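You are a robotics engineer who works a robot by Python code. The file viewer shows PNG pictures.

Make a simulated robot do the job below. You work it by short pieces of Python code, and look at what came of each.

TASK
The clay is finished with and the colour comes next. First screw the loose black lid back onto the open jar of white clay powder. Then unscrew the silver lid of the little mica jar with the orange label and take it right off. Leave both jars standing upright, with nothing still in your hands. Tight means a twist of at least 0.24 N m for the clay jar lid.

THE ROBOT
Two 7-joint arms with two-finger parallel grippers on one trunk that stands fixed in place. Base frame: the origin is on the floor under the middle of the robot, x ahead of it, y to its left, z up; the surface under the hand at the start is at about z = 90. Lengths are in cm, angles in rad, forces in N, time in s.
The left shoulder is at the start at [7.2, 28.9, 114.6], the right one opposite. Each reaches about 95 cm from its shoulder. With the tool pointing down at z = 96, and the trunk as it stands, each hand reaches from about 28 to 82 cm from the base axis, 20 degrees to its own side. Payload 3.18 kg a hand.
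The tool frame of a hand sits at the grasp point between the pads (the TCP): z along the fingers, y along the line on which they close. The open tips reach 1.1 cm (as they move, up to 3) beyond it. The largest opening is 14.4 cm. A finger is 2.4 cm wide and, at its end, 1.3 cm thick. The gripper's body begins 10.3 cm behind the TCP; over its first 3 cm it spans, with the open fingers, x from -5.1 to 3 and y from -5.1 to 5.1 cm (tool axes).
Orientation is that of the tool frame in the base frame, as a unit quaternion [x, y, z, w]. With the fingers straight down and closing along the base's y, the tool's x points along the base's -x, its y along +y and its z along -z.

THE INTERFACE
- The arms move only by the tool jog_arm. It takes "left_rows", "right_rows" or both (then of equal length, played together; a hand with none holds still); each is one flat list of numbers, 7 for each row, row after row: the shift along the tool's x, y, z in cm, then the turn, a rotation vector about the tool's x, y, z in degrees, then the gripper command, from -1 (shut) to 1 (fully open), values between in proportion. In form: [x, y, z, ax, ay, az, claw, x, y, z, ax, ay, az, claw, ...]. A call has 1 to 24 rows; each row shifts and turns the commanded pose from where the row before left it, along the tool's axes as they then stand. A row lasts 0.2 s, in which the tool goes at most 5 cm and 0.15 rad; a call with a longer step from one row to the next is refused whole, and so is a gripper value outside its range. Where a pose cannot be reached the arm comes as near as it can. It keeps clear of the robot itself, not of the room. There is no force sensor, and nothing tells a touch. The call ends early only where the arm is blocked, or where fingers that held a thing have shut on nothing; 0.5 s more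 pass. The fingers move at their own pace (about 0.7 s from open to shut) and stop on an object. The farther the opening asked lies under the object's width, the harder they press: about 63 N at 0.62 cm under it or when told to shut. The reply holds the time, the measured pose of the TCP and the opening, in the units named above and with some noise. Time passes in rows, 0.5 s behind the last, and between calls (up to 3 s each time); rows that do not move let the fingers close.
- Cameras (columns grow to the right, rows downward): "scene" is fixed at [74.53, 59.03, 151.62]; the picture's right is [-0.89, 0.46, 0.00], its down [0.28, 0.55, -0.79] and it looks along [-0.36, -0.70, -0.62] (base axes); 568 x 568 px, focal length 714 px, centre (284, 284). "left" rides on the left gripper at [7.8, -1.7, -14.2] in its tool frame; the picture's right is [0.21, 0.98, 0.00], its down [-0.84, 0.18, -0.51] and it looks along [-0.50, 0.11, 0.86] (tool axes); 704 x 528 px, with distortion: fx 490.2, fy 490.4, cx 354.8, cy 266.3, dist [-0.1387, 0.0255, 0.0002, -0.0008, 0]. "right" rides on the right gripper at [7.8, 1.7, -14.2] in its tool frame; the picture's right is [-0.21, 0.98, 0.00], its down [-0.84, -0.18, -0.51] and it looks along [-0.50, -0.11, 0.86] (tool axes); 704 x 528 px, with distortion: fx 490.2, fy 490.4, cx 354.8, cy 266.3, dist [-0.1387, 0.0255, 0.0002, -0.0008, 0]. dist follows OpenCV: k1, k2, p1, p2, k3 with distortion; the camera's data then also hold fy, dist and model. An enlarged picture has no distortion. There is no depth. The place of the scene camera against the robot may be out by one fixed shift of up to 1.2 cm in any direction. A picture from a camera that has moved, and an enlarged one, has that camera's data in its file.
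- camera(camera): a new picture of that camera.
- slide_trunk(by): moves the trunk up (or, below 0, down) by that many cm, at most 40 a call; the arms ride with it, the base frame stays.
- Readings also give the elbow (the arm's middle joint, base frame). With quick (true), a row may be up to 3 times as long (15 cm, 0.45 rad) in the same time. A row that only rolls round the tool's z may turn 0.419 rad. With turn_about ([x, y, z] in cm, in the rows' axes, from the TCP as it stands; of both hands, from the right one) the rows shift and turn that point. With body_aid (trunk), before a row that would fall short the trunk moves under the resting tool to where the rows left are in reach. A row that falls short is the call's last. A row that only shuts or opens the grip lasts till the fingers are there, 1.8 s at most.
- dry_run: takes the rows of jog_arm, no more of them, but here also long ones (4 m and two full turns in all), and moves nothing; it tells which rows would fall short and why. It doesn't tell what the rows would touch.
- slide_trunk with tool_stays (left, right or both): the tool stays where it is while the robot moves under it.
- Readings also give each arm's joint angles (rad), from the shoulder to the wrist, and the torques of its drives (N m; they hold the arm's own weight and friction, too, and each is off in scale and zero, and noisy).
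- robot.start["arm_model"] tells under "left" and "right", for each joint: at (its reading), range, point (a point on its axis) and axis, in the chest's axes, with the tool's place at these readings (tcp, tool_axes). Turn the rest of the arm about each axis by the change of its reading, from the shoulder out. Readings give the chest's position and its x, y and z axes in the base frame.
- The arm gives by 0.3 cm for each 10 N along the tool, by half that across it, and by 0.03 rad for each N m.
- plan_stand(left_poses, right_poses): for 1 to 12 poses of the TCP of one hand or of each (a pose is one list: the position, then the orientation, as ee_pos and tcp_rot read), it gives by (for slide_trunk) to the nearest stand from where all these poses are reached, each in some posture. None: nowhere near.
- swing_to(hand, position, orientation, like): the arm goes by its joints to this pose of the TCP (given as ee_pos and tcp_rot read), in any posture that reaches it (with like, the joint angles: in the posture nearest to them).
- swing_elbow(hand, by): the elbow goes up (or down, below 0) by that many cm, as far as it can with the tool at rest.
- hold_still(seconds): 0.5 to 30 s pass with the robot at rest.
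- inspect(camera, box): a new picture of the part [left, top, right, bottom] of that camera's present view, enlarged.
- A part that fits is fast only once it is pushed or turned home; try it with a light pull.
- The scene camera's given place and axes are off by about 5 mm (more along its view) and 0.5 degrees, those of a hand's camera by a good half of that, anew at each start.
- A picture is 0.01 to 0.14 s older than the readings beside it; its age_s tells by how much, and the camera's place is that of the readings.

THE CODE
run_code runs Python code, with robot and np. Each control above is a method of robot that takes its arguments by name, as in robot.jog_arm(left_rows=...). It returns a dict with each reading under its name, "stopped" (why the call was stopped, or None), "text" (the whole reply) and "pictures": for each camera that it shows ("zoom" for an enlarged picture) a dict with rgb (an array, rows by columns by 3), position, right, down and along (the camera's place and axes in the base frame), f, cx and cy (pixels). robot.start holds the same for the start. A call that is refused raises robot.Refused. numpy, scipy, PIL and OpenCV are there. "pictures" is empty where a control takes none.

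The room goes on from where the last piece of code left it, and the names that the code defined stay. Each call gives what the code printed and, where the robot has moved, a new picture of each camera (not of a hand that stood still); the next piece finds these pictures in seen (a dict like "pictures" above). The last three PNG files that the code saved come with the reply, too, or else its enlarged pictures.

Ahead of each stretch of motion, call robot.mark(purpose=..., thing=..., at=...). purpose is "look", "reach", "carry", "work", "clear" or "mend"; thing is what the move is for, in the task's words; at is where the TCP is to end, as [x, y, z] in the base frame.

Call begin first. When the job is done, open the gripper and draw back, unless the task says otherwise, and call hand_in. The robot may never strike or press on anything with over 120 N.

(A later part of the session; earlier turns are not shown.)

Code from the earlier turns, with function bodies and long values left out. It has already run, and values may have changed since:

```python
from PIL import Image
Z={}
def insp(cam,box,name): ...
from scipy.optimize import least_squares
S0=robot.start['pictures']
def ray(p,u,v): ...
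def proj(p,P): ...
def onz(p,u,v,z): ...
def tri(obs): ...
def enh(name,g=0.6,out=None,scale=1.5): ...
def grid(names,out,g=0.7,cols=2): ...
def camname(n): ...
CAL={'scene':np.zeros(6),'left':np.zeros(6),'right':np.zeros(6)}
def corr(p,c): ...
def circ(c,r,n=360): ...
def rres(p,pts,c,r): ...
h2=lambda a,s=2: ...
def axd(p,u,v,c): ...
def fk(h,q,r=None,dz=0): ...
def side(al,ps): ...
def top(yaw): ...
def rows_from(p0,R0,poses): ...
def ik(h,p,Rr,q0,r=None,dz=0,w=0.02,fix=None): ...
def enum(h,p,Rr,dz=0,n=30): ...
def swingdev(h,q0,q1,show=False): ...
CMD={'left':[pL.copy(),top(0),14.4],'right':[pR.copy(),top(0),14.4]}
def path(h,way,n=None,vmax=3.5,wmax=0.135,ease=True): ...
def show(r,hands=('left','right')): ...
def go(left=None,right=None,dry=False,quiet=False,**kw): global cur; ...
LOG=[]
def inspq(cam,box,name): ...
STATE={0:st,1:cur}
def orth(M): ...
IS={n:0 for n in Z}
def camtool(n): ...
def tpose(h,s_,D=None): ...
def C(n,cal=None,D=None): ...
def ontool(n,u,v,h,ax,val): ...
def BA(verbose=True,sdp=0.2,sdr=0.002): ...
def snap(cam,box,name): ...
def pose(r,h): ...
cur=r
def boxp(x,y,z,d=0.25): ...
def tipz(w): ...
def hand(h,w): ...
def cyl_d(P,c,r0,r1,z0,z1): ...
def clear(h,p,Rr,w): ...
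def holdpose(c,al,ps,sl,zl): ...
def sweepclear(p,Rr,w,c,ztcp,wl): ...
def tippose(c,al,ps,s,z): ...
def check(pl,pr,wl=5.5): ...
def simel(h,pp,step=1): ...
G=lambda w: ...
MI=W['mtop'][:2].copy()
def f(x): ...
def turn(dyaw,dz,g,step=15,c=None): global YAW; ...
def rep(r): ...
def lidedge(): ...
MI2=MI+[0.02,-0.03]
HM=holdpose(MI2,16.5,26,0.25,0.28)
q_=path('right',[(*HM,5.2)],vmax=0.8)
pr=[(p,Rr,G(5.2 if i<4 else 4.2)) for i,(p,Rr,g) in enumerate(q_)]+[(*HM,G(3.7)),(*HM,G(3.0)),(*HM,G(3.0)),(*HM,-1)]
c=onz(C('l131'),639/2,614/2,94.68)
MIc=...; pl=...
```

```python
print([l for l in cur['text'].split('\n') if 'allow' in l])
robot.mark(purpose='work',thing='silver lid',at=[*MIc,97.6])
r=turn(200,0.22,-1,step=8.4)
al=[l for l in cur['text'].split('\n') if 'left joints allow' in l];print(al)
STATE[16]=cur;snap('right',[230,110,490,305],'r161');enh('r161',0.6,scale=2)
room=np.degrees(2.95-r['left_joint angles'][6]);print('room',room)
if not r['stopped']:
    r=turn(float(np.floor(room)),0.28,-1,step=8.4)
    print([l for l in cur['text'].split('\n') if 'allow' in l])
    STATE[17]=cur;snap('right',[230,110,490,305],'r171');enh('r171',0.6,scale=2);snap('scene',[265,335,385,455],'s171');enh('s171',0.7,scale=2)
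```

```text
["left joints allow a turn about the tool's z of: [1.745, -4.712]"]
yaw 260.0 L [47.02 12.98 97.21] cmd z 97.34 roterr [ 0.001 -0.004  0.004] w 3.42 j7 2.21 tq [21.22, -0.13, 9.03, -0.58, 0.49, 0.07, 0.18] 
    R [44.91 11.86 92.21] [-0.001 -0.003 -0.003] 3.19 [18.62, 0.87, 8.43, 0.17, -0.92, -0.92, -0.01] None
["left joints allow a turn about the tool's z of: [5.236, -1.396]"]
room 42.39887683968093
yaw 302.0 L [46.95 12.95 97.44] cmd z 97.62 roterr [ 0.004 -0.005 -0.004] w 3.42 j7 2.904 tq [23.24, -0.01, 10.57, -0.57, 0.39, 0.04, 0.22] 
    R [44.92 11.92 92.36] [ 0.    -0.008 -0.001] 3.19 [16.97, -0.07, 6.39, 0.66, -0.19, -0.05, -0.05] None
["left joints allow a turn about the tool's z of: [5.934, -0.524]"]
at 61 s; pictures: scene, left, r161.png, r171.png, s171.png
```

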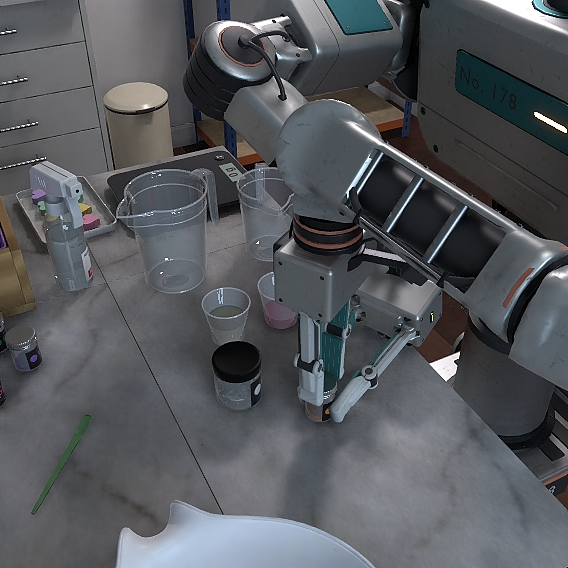

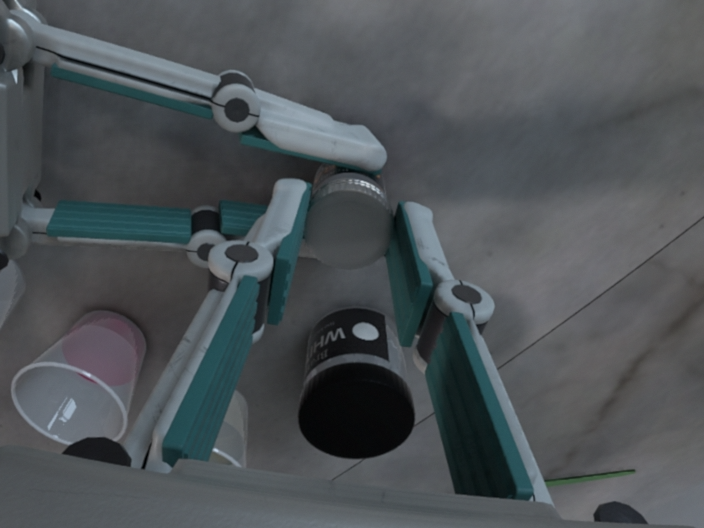

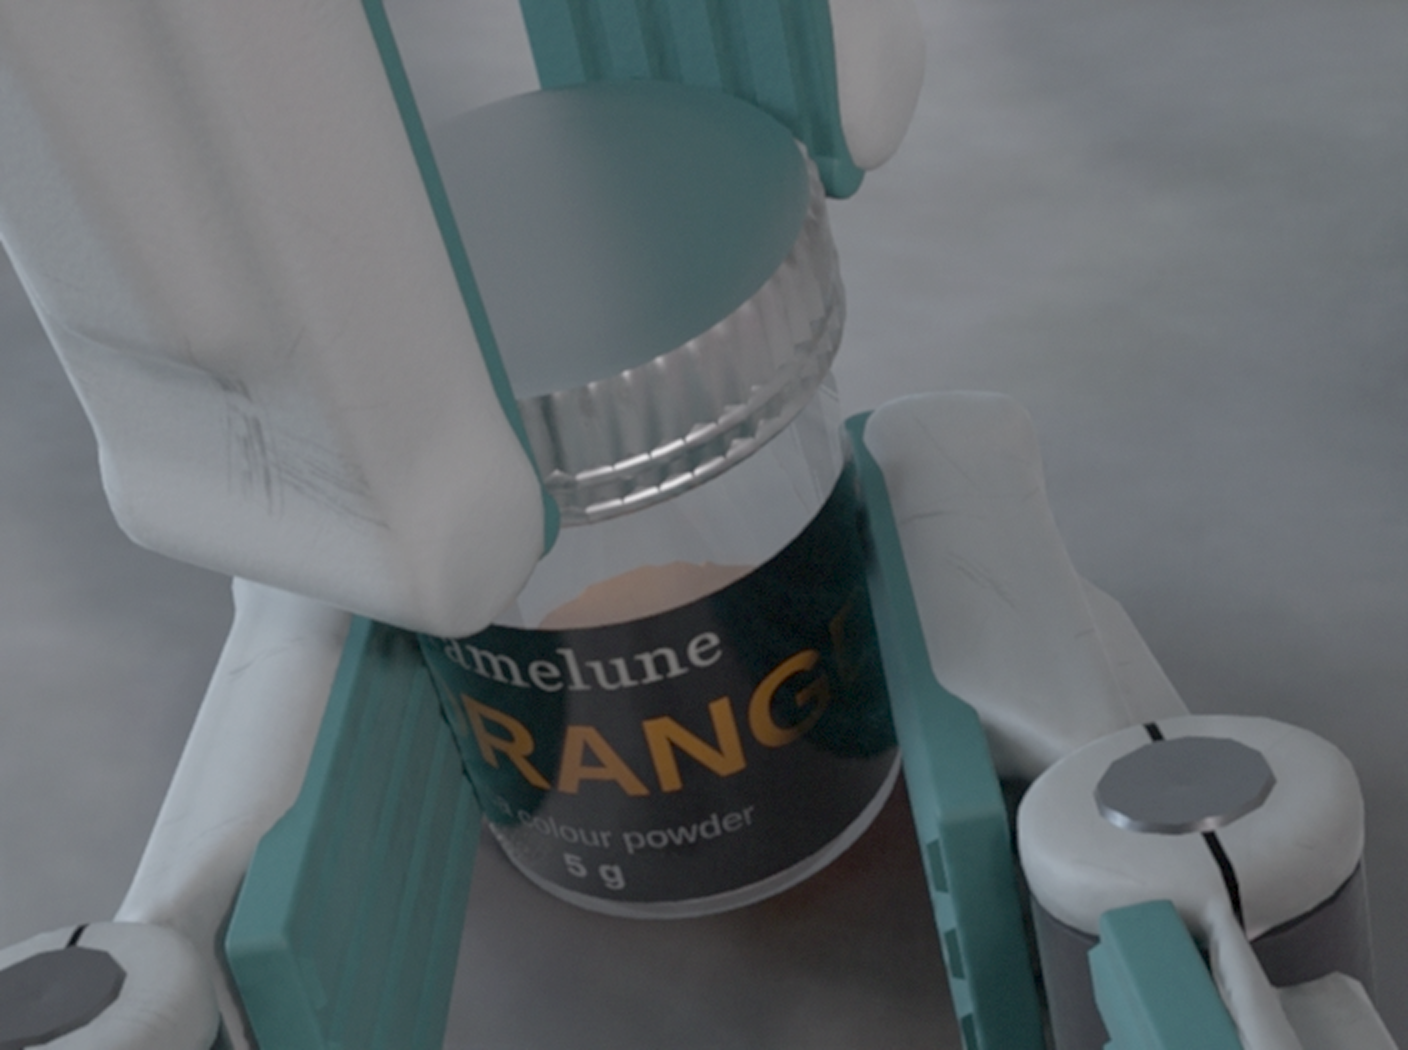

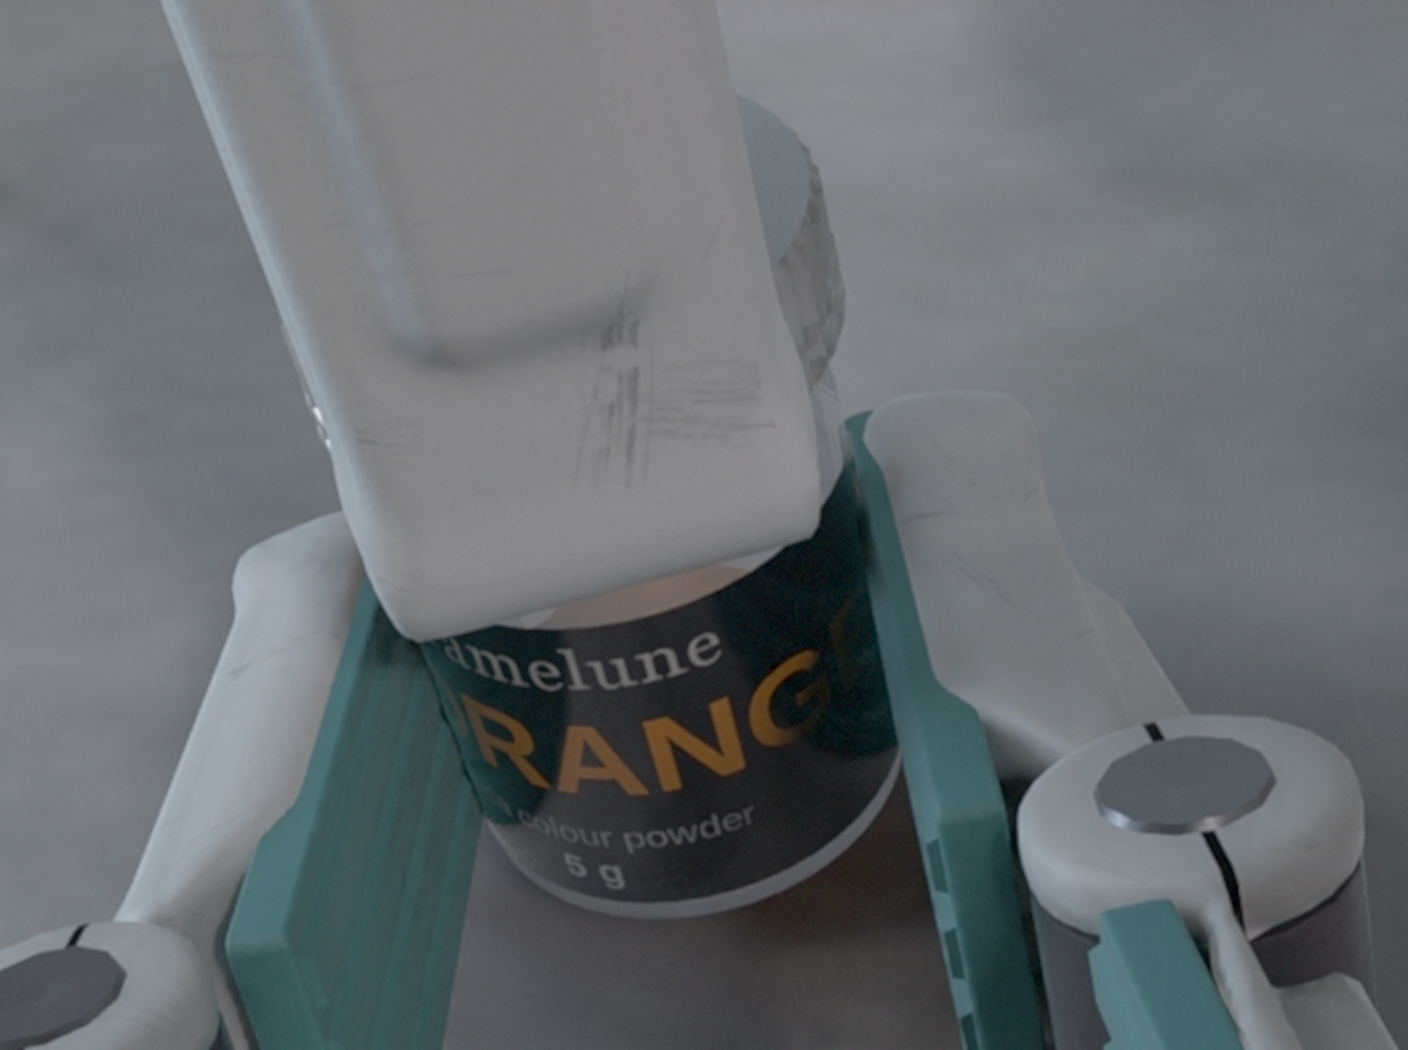

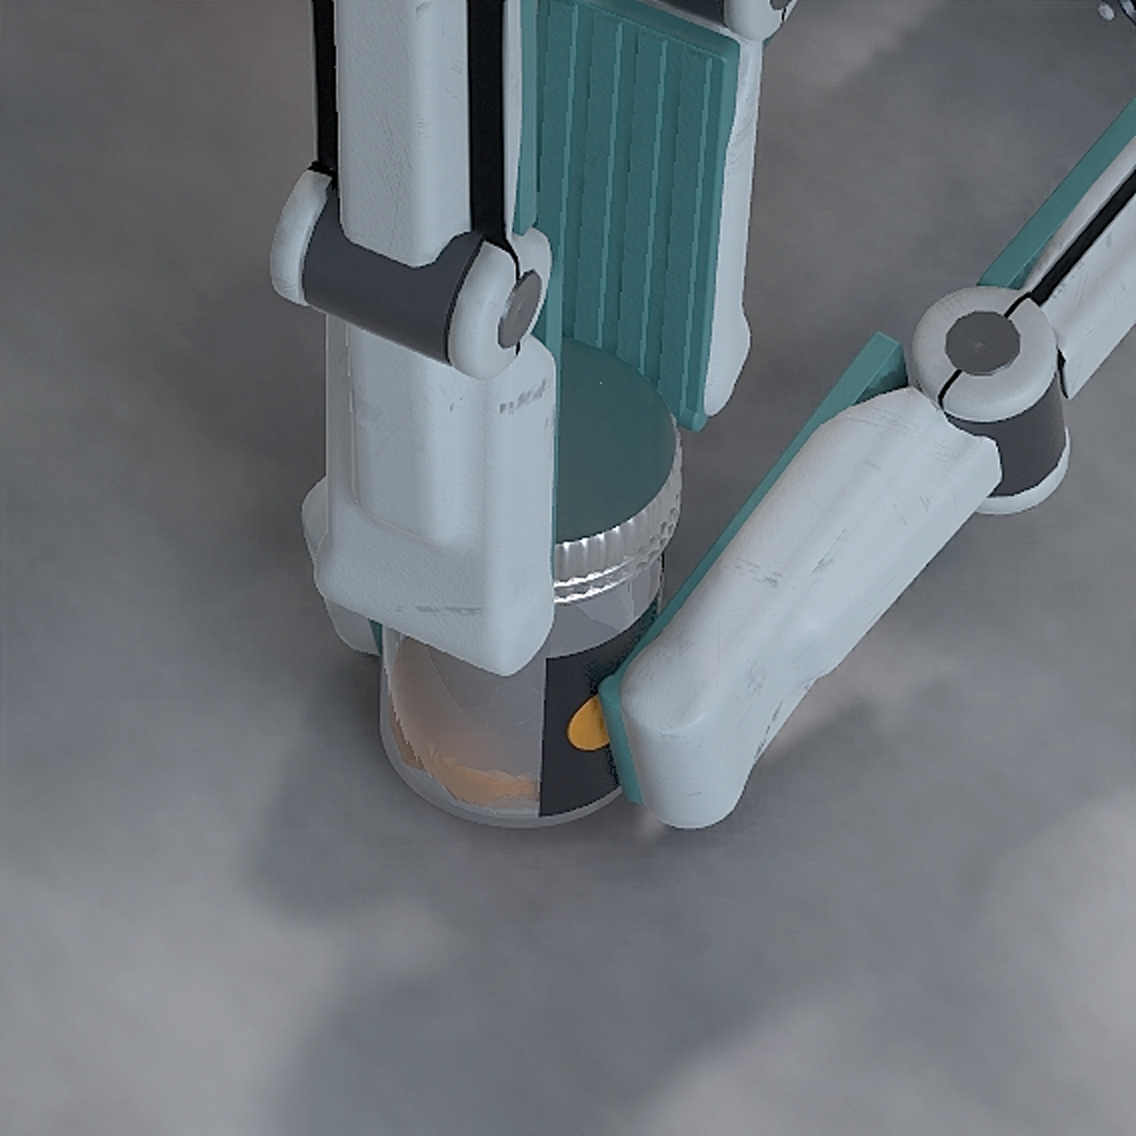

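```python
print(cur['left_elbow'],cur['left_joint angles'])
P=CMD['left'][0]
simel('left',[(P,top(y)) for y in (310,318,324,330)])
for y in (322,326,330): go(left=[(P,top(v),-1) for v in np.linspace(302,y,5)[1:]],dry=True)
print('measuring cup',onz(C('l0'),545,300,90),onz(C('l0'),560,350,100),'blender',onz(C('l0'),660,280,95))
```

```text
[39.1, 45.61, 120.54] [1.847, 0.565, -1.553, 1.988, -2.044, 1.976, 2.904]
0 [47.  13.1 97.6] [ 1.78  0.57 -1.47  1.99 -2.12  2.07  3.  ] [ 39.  46. 119.] 0.0
1 [47.  13.1 97.6] [ 1.61  0.54 -1.27  1.99 -2.37  2.32  3.  ] [ 40.  45. 114.] 0.0
2 [47.  13.1 97.6] [ 1.53  0.51 -1.18  1.99 -2.52  2.47  3.  ] [ 40.  44. 111.] 0.0
3 [47.  13.1 97.6] [ 1.47  0.49 -1.11  1.99 -2.66  2.6   3.  ] [ 40.  43. 110.] 0.0
4 rows: every row is in reach
4 rows: every row is in reach
4 rows: every row is in reach
measuring cup [52.532 49.378 90.   ] [ 51.813  47.069 100.   ] blender [44.912 57.442 95.   ]
at 61 s; pictures: scene
```

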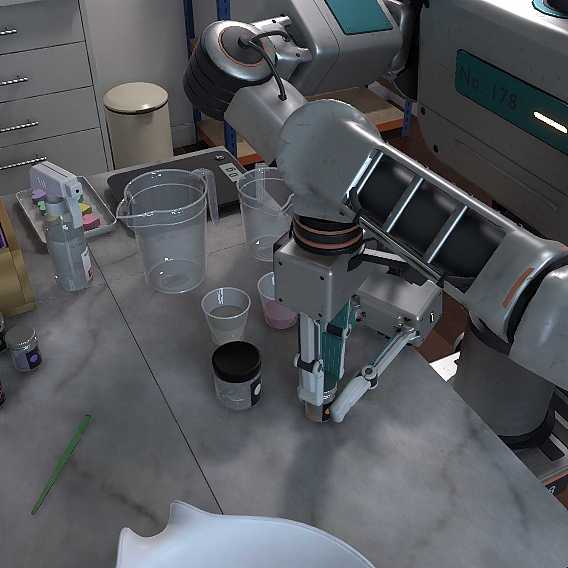

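```python
robot.mark(purpose='work',thing='silver lid',at=[*MIc,97.65])
r=turn(28,0.03,-1,step=4.7);print(r['left_elbow'])
STATE[18]=cur;snap('right',[230,110,490,305],'r181');enh('r181',0.6,scale=2);snap('scene',[265,335,385,455],'s181');enh('s181',0.7,scale=2)
```

```text
yaw 330.0 L [46.96 12.94 97.69] cmd z 97.65 roterr [0.001 0.003 0.   ] w 3.42 j7 3.03 tq [22.0, 0.48, 8.3, 1.1, 0.24, -0.07, 0.07] 
    R [44.9  11.96 92.32] [-0.002 -0.001 -0.002] 3.19 [18.39, 0.74, 8.06, 0.45, -0.96, -1.1, -0.01] None
[40.41, 43.46, 110.12]
at 63 s; pictures: scene, left, r181.png, s181.png
```

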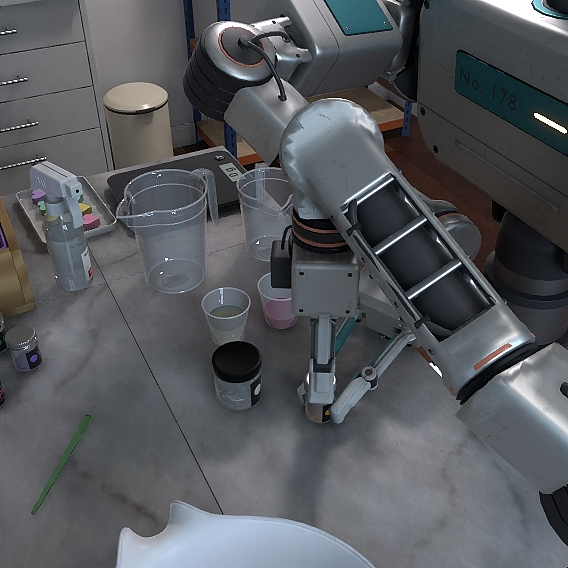

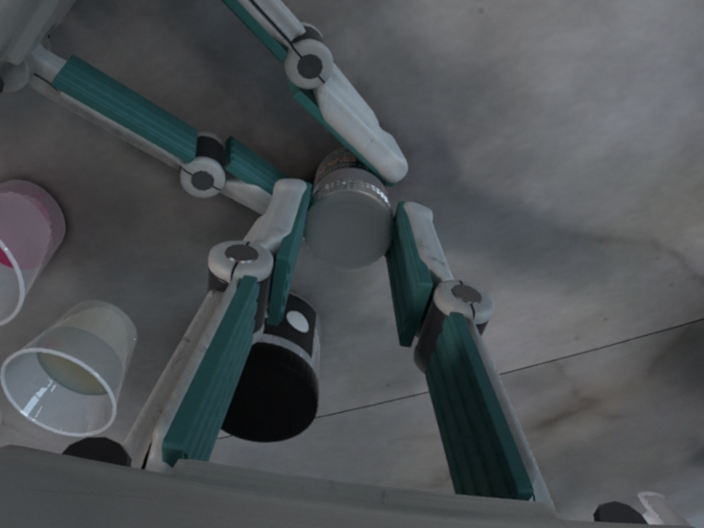

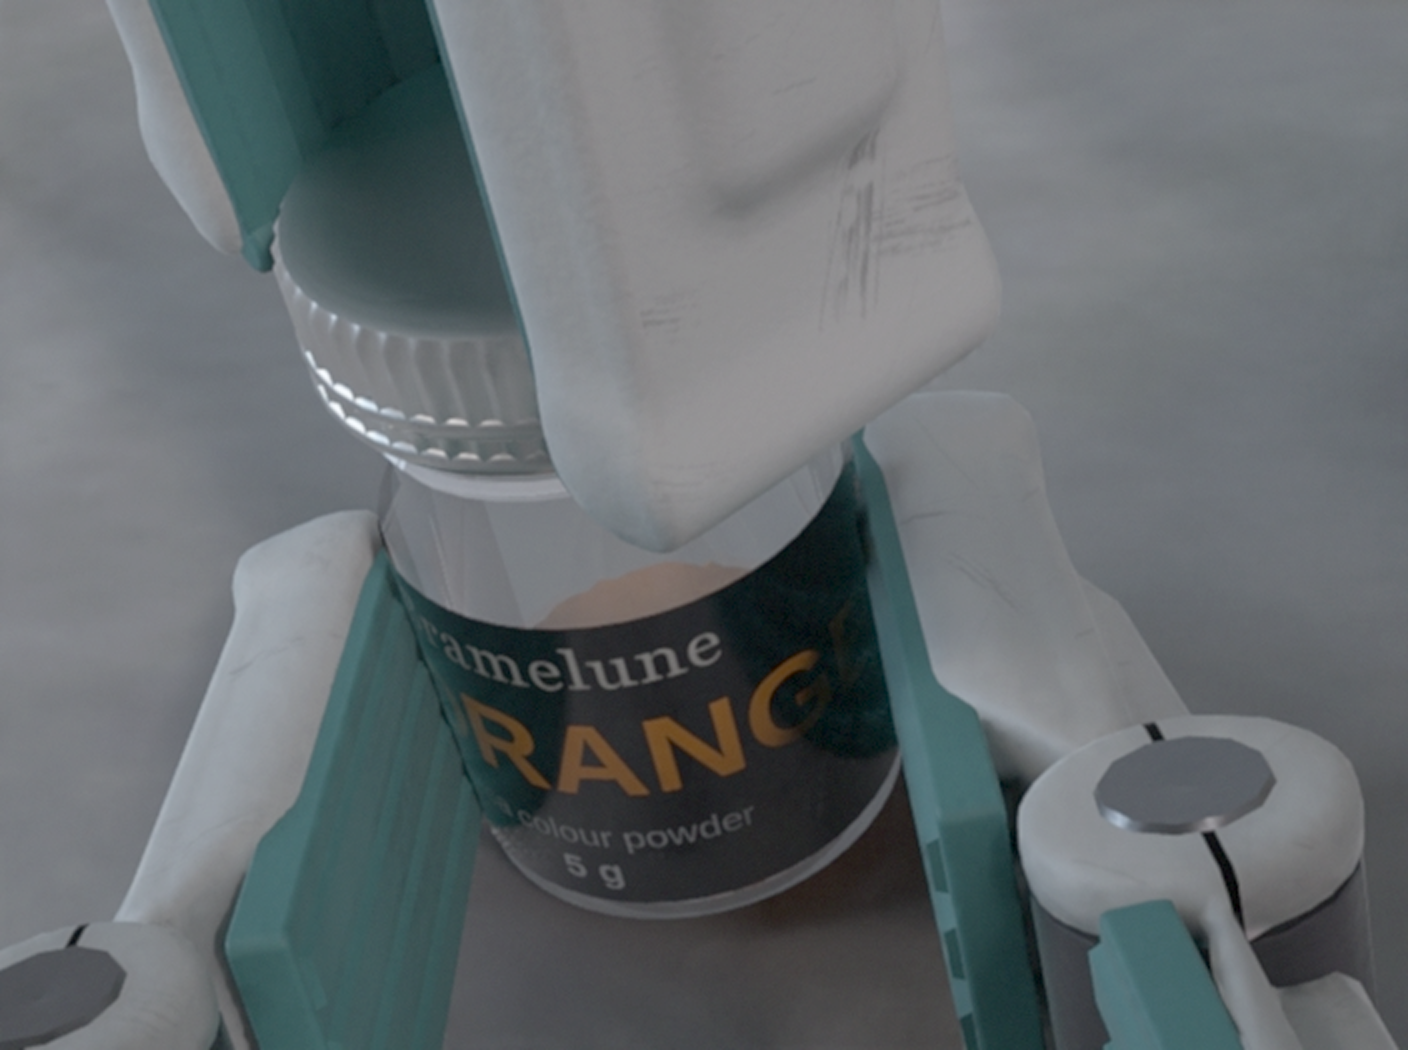

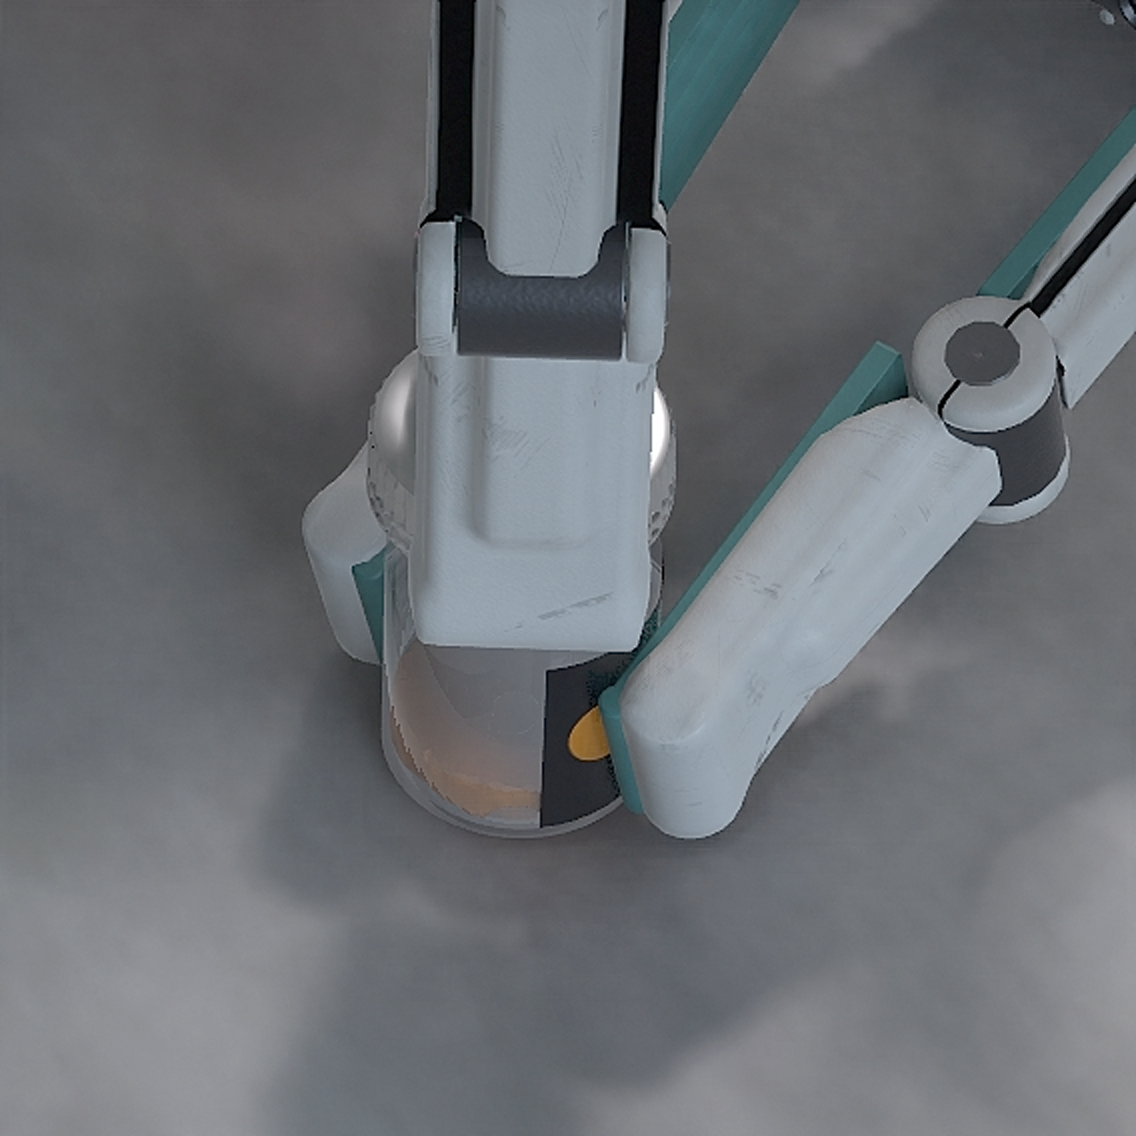

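```python
P=CMD['left'][0];SP=np.array([54.5,17.5,93.05])
pl=path('left',[(P+[0,0,1.8],top(322),0,0.7),([50.7,15.3,100.2],top(290),0,1.6),([54.4,17.45,96.5],top(258),0,1.6),(SP,top(250),0,0.9)],wmax=0.14)
simel('left',pl,3);check(pl[::2]+pl[-1:],[(*HM,G(3.2))],wl=3.5);go(left=pl,dry=True)
print('measuring cup rim/handle',tri([(C('l0'),541,232),(corr(LOG[2]['pictures']['right'],CAL['right']) if LOG[2]['pictures'] else C('r0'),120,262)]) if LOG[2]['pictures'] else None)
Z['r30']=dict(S0['right']);IS['r30']=3
print(tri([(C('l0'),541,232),(C('r30'),120,262)]),[onz(C('r30'),85,200,z) for z in (96,98,100)])
```

```text
0 [47.  13.1 97.9] [ 1.48  0.49 -1.12  1.98 -2.64  2.59  3.  ] [ 40.  43. 110.] 0.0
3 [47.  13.1 99.5] [ 1.54  0.49 -1.13  1.97 -2.57  2.57  2.86] [ 40.  44. 112.] 0.0
6 [ 49.8  14.8 100.2] [ 1.61  0.54 -1.2   1.89 -2.46  2.45  2.43] [ 40.  45. 114.] 0.0
9 [53.1 16.7 98.7] [ 1.64  0.58 -1.29  1.8  -2.39  2.33  2.  ] [ 39.  46. 115.] 0.0
12 [54.4 17.5 95.6] [ 1.62  0.59 -1.34  1.78 -2.36  2.22  1.72] [ 39.  47. 114.] 0.0
15 [54.5 17.5 93.3] [ 1.59  0.6  -1.36  1.79 -2.36  2.17  1.65] [ 39.  47. 113.] 0.0
16 [54.5 17.5 93. ] [ 1.58  0.6  -1.36  1.79 -2.36  2.16  1.64] [ 39.  47. 113.] 0.0
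0 [47.  13.1 97.9] [45.  12.  92.3] 3.2 hands 1.2 {'clay': 3.84, 'mica': -0.17, 'table': 0.28, 'jug': 14.66, 'cup0': 9.89, 'cup1': 5.29, 'cup2': 2.74}
1 [47.  13.1 99.2] [45.  12.  92.3] 3.2 hands 2.2 {'clay': 3.84, 'mica': -0.17, 'table': 0.28, 'jug': 14.66, 'cup0': 9.89, 'cup1': 5.29, 'cup2': 2.74}
2 [47.6 13.4 99.8] [45.  12.  92.3] 3.2 hands 3.2 {'clay': 3.84, 'mica': -0.17, 'table': 0.28, 'jug': 14.66, 'cup0': 9.89, 'cup1': 5.29, 'cup2': 2.74}
3 [ 49.8  14.8 100.2] [45.  12.  92.3] 3.2 hands 4.2 {'clay': 3.84, 'mica': -0.17, 'table': 0.28, 'jug': 14.66, 'cup0': 9.89, 'cup1': 5.29, 'cup2': 2.74}
4 [51.9 16.  99.7] [45.  12.  92.3] 3.2 hands 4.5 {'clay': 3.84, 'mica': -0.17, 'table': 0.28, 'jug': 14.66, 'cup0': 9.89, 'cup1': 5.29, 'cup2': 2.74}
5 [54.  17.2 97.5] [45.  12.  92.3] 3.2 hands 4.4 {'clay': 3.84, 'mica': -0.17, 'table': 0.28, 'jug': 14.66, 'cup0': 9.89, 'cup1': 5.29, 'cup2': 2.74}
6 [54.4 17.5 95.6] [45.  12.  92.3] 3.2 hands 4.6 {'clay': 3.84, 'mica': -0.17, 'table': 0.28, 'jug': 14.66, 'cup0': 9.89, 'cup1': 5.29, 'cup2': 2.74}
7 [54.5 17.5 93.9] [45.  12.  92.3] 3.2 hands 4.7 {'clay': 3.84, 'mica': -0.17, 'table': 0.28, 'jug': 14.66, 'cup0': 9.89, 'cup1': 5.29, 'cup2': 2.74}
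8 [54.5 17.5 93. ] [45.  12.  92.3] 3.2 hands 4.8 {'clay': 3.84, 'mica': -0.17, 'table': 0.28, 'jug': 14.66, 'cup0': 9.89, 'cup1': 5.29, 'cup2': 2.74}
9 [54.5 17.5 93. ] [45.  12.  92.3] 3.2 hands 4.8 {'clay': 3.84, 'mica': -0.17, 'table': 0.28, 'jug': 14.66, 'cup0': 9.89, 'cup1': 5.29, 'cup2': 2.74}
17 rows: every row is in reach
measuring cup rim/handle None
(array([43.41, 43.96, 92.78]), [0.08, 0.08]) [array([43.511, 55.219, 96.   ]), array([43.752, 50.728, 98.   ]), array([ 43.993,  46.237, 100.   ])]
at 63 s; pictures: scene
```

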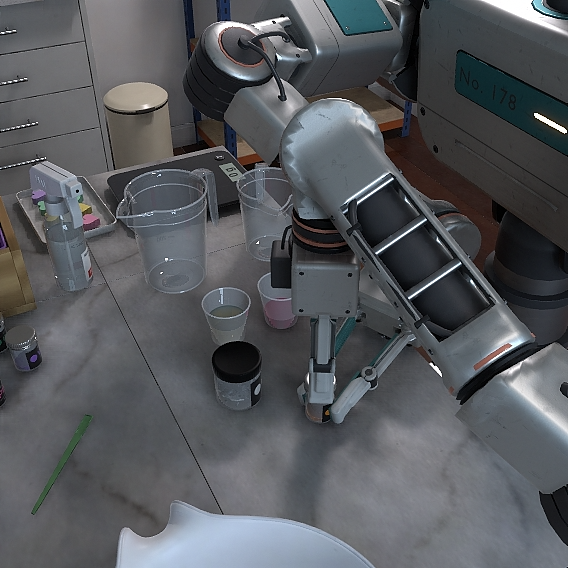

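```python
robot.mark(purpose='carry',thing='silver lid',at=list(SP))
r=go(left=pl);show(r,['right']);STATE[19]=cur
snap('scene',[240,350,380,490],'s191');enh('s191',0.7,scale=2);snap('right',[200,40,500,300],'r191');enh('r191',0.6,scale=2)
```

```text
left [54.455 17.429 93.138] err [-0.05 -0.07  0.09] rot err [0.001 0.002 0.001] w 3.42 q [ 1.61  0.6  -1.4   1.78 -2.33  2.13  1.66] el [ 38.  47. 113.] tq [22.51, -0.06, 7.76, 1.06, 0.14, -0.18, 0.08]
t 67.1 stopped None chest [5.12, -0.05, 115.11]
right [44.888 11.955 92.332] err [-0.08 -0.08  0.05] rot err [-0.002 -0.002 -0.002] w 3.19 q [ 1.79 -0.18 -2.13  2.19  0.94 -2.16 -0.19] el [ 42. -20. 117.] tq [17.66, 0.34, 7.45, -0.12, -1.09, -1.24, -0.02]
t 67.1 stopped None chest [5.12, -0.05, 115.11]
at 67 s; pictures: scene, left, s191.png, r191.png
```

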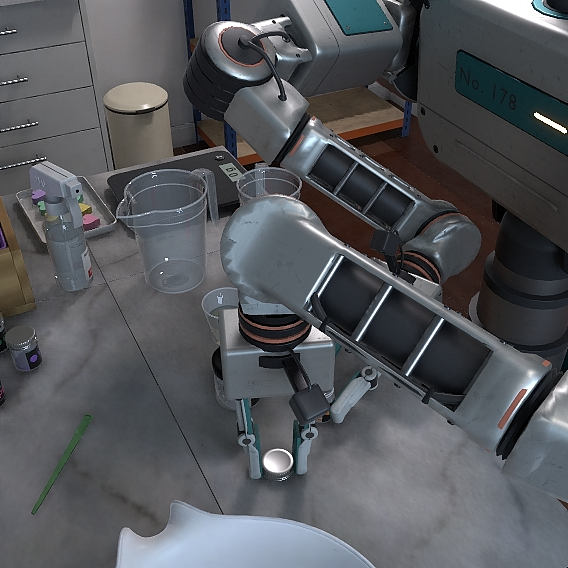

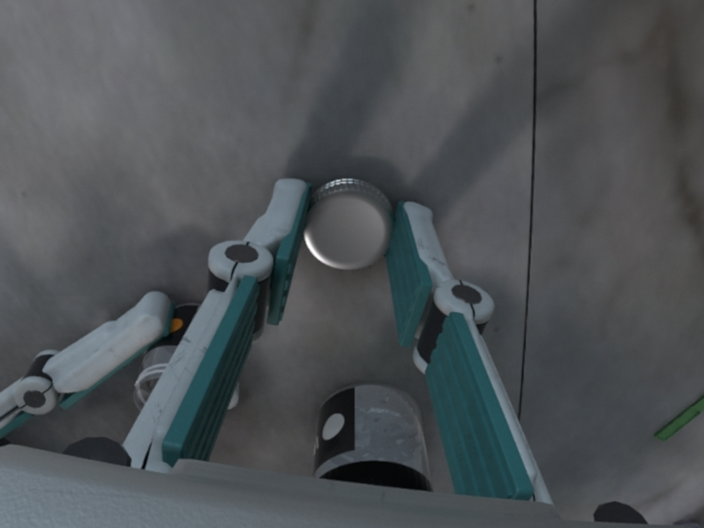

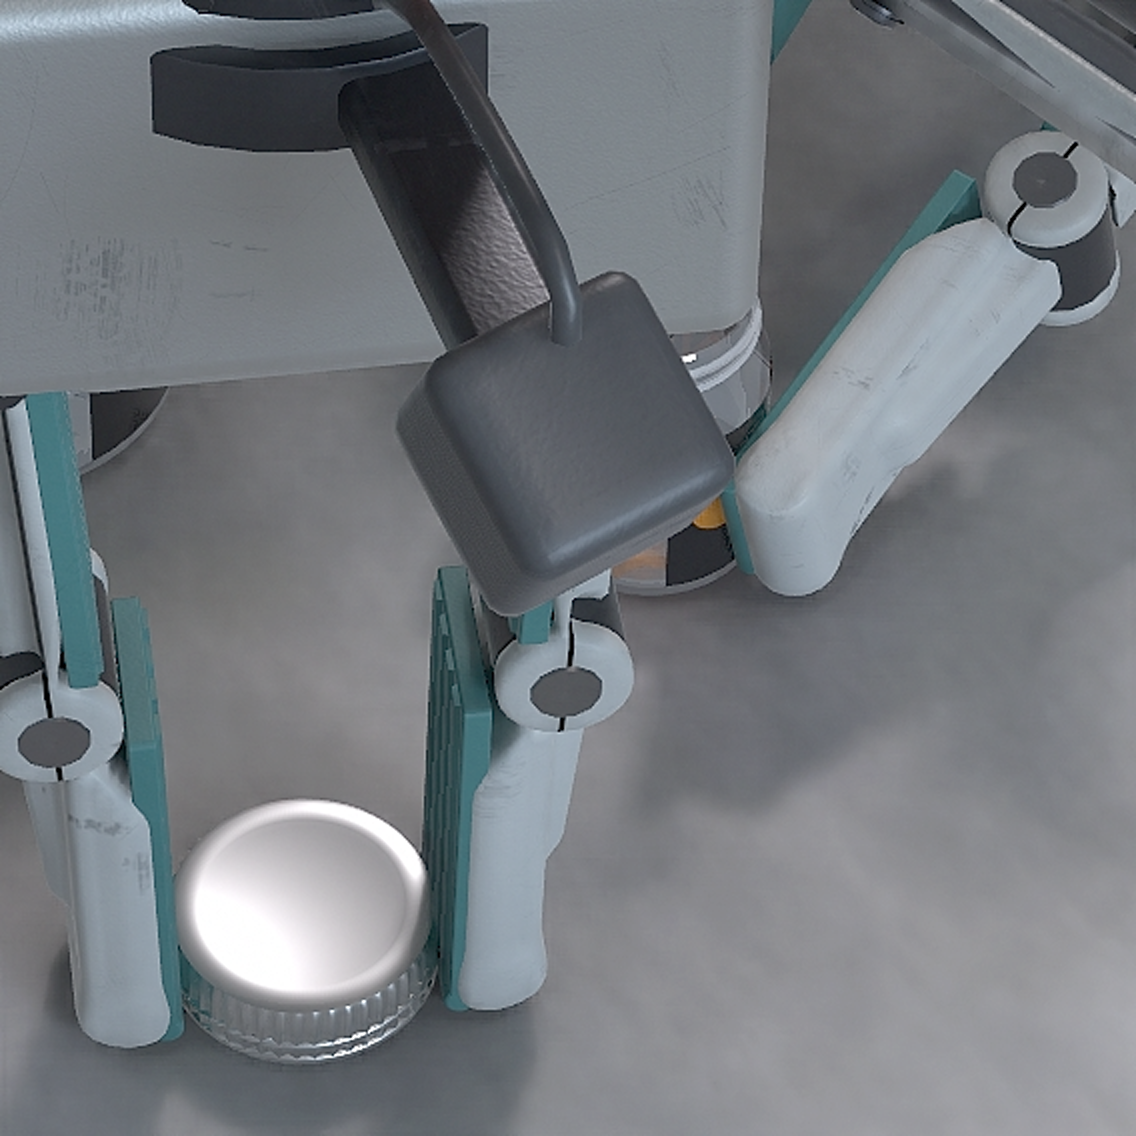

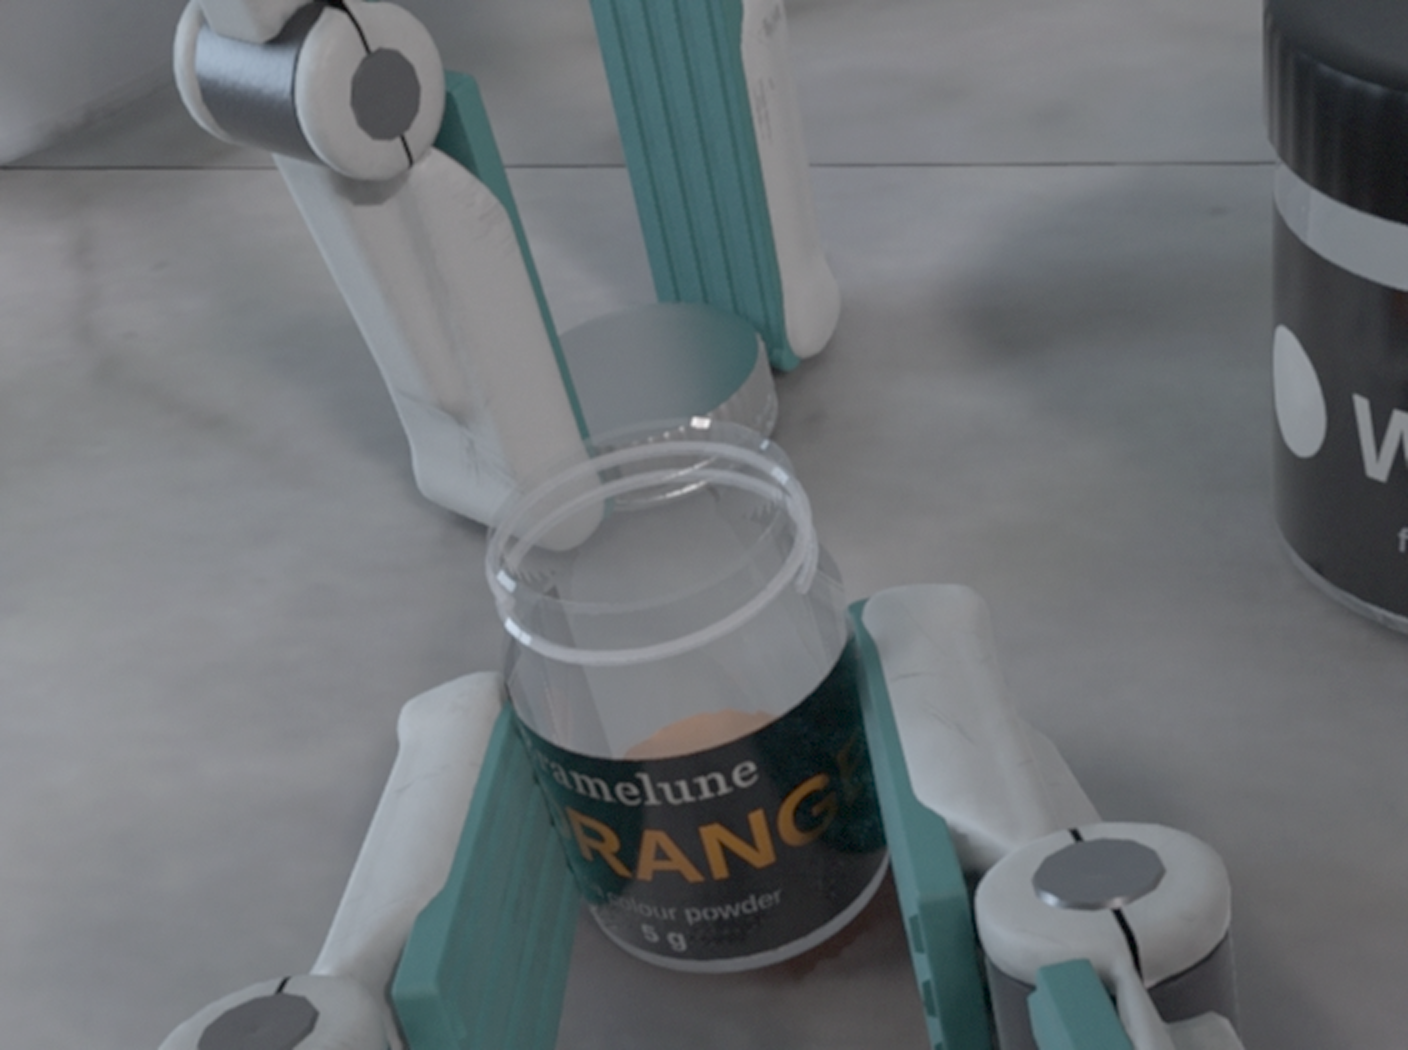

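```python
ql=path('left',[(SP+[0,0,4],top(250),6,1.8),([52,25,110],top(245),6,2.5)])
qr=path('right',[(*tippose(MI2,20,27,0.2,97.2),6,1.3),([44,5,107],side(26,36),6,2.5)])
pl=[(SP,top(250),G(6))]*3+[(p,Rr,G(6) if p[2]<101 else 1.0) for p,Rr,g in ql]
pr=[(*HM,G(4.2)),(*HM,G(5.8)),(*HM,G(5.8))]+[(p,Rr,G(5.8) if p[2]<101 else 1.0) for p,Rr,g in qr]
check(pl,pr,wl=3);ok=go(left=pl,right=pr,dry=True);simel('right',pr,4)
```

```text
0 [54.5 17.5 93. ] [45.  12.  92.3] 4.2 hands 3.9 {'clay': 3.37, 'mica': 0.33, 'table': 0.28, 'jug': 14.68, 'cup0': 9.4, 'cup1': 5.29, 'cup2': 2.74}
1 [54.5 17.5 93. ] [45.  12.  92.3] 5.8 hands 3.9 {'clay': 2.65, 'mica': 1.13, 'table': 0.29, 'jug': 14.66, 'cup0': 8.6, 'cup1': 5.29, 'cup2': 2.74}
2 [54.5 17.5 93. ] [45.  12.  92.3] 5.8 hands 3.9 {'clay': 2.65, 'mica': 1.13, 'table': 0.29, 'jug': 14.66, 'cup0': 8.6, 'cup1': 5.29, 'cup2': 2.74}
3 [54.5 17.5 93.5] [45.  12.  92.5] 5.8 hands 3.9 {'clay': 2.65, 'mica': 1.13, 'table': 0.54, 'jug': 14.59, 'cup0': 8.55, 'cup1': 5.3, 'cup2': 2.72}
4 [54.5 17.5 94.7] [44.9 12.  93.2] 5.8 hands 3.9 {'clay': 2.66, 'mica': 1.11, 'table': 1.19, 'jug': 14.41, 'cup0': 8.43, 'cup1': 5.32, 'cup2': 2.68}
5 [54.5 17.5 96.3] [44.9 12.  94.3] 5.8 hands 4.0 {'clay': 2.67, 'mica': 1.09, 'table': 2.23, 'jug': 14.29, 'cup0': 8.43, 'cup1': 5.38, 'cup2': 2.76}
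6 [54.5 17.6 98.1] [44.8 12.  95.5] 5.8 hands 4.1 {'clay': 2.68, 'mica': 1.09, 'table': 3.39, 'jug': 14.3, 'cup0': 8.45, 'cup1': 5.47, 'cup2': 3.29}
7 [54.3 18.  99.9] [44.8 11.9 96.8] 5.8 hands 4.3 {'clay': 2.81, 'mica': 1.08, 'table': 4.64, 'jug': 14.25, 'cup0': 8.48, 'cup1': 5.8, 'cup2': 4.18}
8 [ 54.1  18.8 101.8] [44.7 11.9 98.1] 5.8 hands 4.4 {'clay': 3.09, 'mica': 1.7, 'table': 5.99, 'jug': 14.04, 'cup0': 8.66, 'cup1': 6.23, 'cup2': 5.29}
9 [ 53.7  20.  103.8] [44.6 11.5 99.6] 5.8 hands 5.9 {'clay': 3.38, 'mica': 2.89, 'table': 7.42, 'jug': 13.35, 'cup0': 8.78, 'cup1': 6.66, 'cup2': 6.42}
10 [ 53.2  21.4 105.8] [ 44.5  10.4 101.3] 14.4 hands 6.9 {'clay': 4.67, 'mica': 7.15, 'table': 9.72, 'jug': 12.4, 'cup0': 5.8, 'cup1': 5.96, 'cup2': 6.77}
11 [ 52.6  23.1 107.8] [ 44.3   8.9 103.1] 14.4 hands 9.7 {'clay': 6.54, 'mica': 8.26, 'table': 11.5, 'jug': 11.54, 'cup0': 6.54, 'cup1': 7.48, 'cup2': 7.66}
12 [ 52.2  24.4 109.3] [ 44.2   7.  105. ] 14.4 hands 12.6 {'clay': 8.72, 'mica': 9.91, 'table': 13.41, 'jug': 11.14, 'cup0': 7.95, 'cup1': 8.8, 'cup2': 9.41}
13 [ 52.  25. 110.] [ 44.1   5.6 106.4] 14.4 hands 14.4 {'clay': 10.41, 'mica': 11.34, 'table': 14.82, 'jug': 11.14, 'cup0': 9.28, 'cup1': 9.8, 'cup2': 10.99}
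14 [ 52.  25. 110.] [ 44.   5. 107.] 14.4 hands 15.0 {'clay': 11.18, 'mica': 12.02, 'table': 15.44, 'jug': 11.21, 'cup0': 9.89, 'cup1': 10.3, 'cup2': 11.68}
15 rows: every row is in reach
0 [45.  12.  92.3] [ 1.79 -0.18 -2.14  2.19  0.93 -2.15 -0.19] [ 42. -20. 117.] 0.0
4 [44.9 12.  93.2] [ 1.81 -0.17 -2.11  2.2   0.95 -2.13 -0.21] [ 42. -20. 118.] 0.0
8 [44.7 11.9 98.1] [ 1.92 -0.11 -1.97  2.27  1.05 -2.04 -0.32] [ 42. -22. 123.] 0.0
12 [ 44.2   7.  105. ] [ 2.09  0.19 -1.83  2.46  1.06 -1.7  -0.66] [ 41. -33. 129.] 0.0
14 [ 44.   5. 107.] [ 2.13  0.3  -1.79  2.5   1.09 -1.59 -0.78] [ 39. -37. 130.] 0.0
at 67 s; pictures: scene
```

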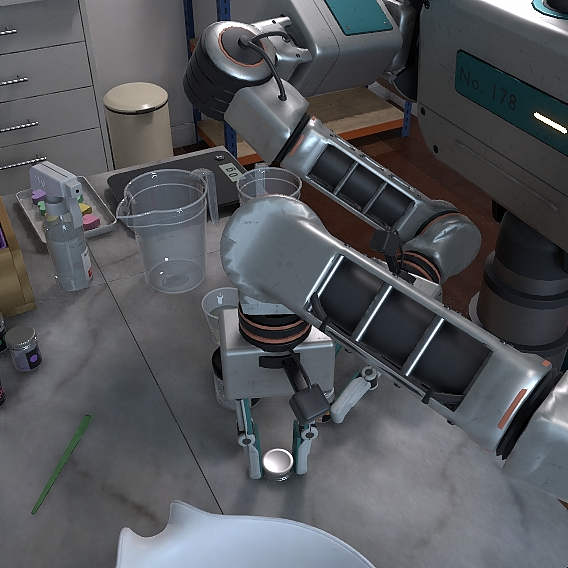

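```python
robot.mark(purpose='clear',thing='mica jar and silver lid',at=[52.,25.,110.])
r=go(left=pl,right=pr);STATE[20]=cur
snap('scene',[190,320,370,500],'s201');enh('s201',0.7,scale=2)
p=snap('scene',None,'s200');Image.fromarray(np.hstack([S0['scene']['rgb'],p['rgb']])).save('cmp.png')
snap('right',[220,170,540,410],'r201');enh('r201',0.6,scale=2)
```

```text
left [ 51.928  24.834 110.164] err [-0.07 -0.17  0.16] rot err [-0.002  0.003 -0.001] w 14.41 q [ 1.99  0.75 -1.43  1.76 -2.16  2.39  1.31] el [ 34.  52. 124.] tq [22.02, -2.02, 8.07, -1.07, 0.11, 0.08, 0.11]
right [ 43.84    4.948 107.116] err [-0.16 -0.05  0.12] rot err [ 0.     0.003 -0.001] w 14.38 q [ 2.14  0.3  -1.78  2.51  1.1  -1.59 -0.77] el [ 39. -37. 130.] tq [17.7, 1.21, 7.73, -3.1, -0.99, -0.82, 0.02]
t 71.7 stopped None chest [5.14, -0.05, 115.1]
at 72 s; pictures: scene, right, left, s201.png, cmp.png, r201.png
```

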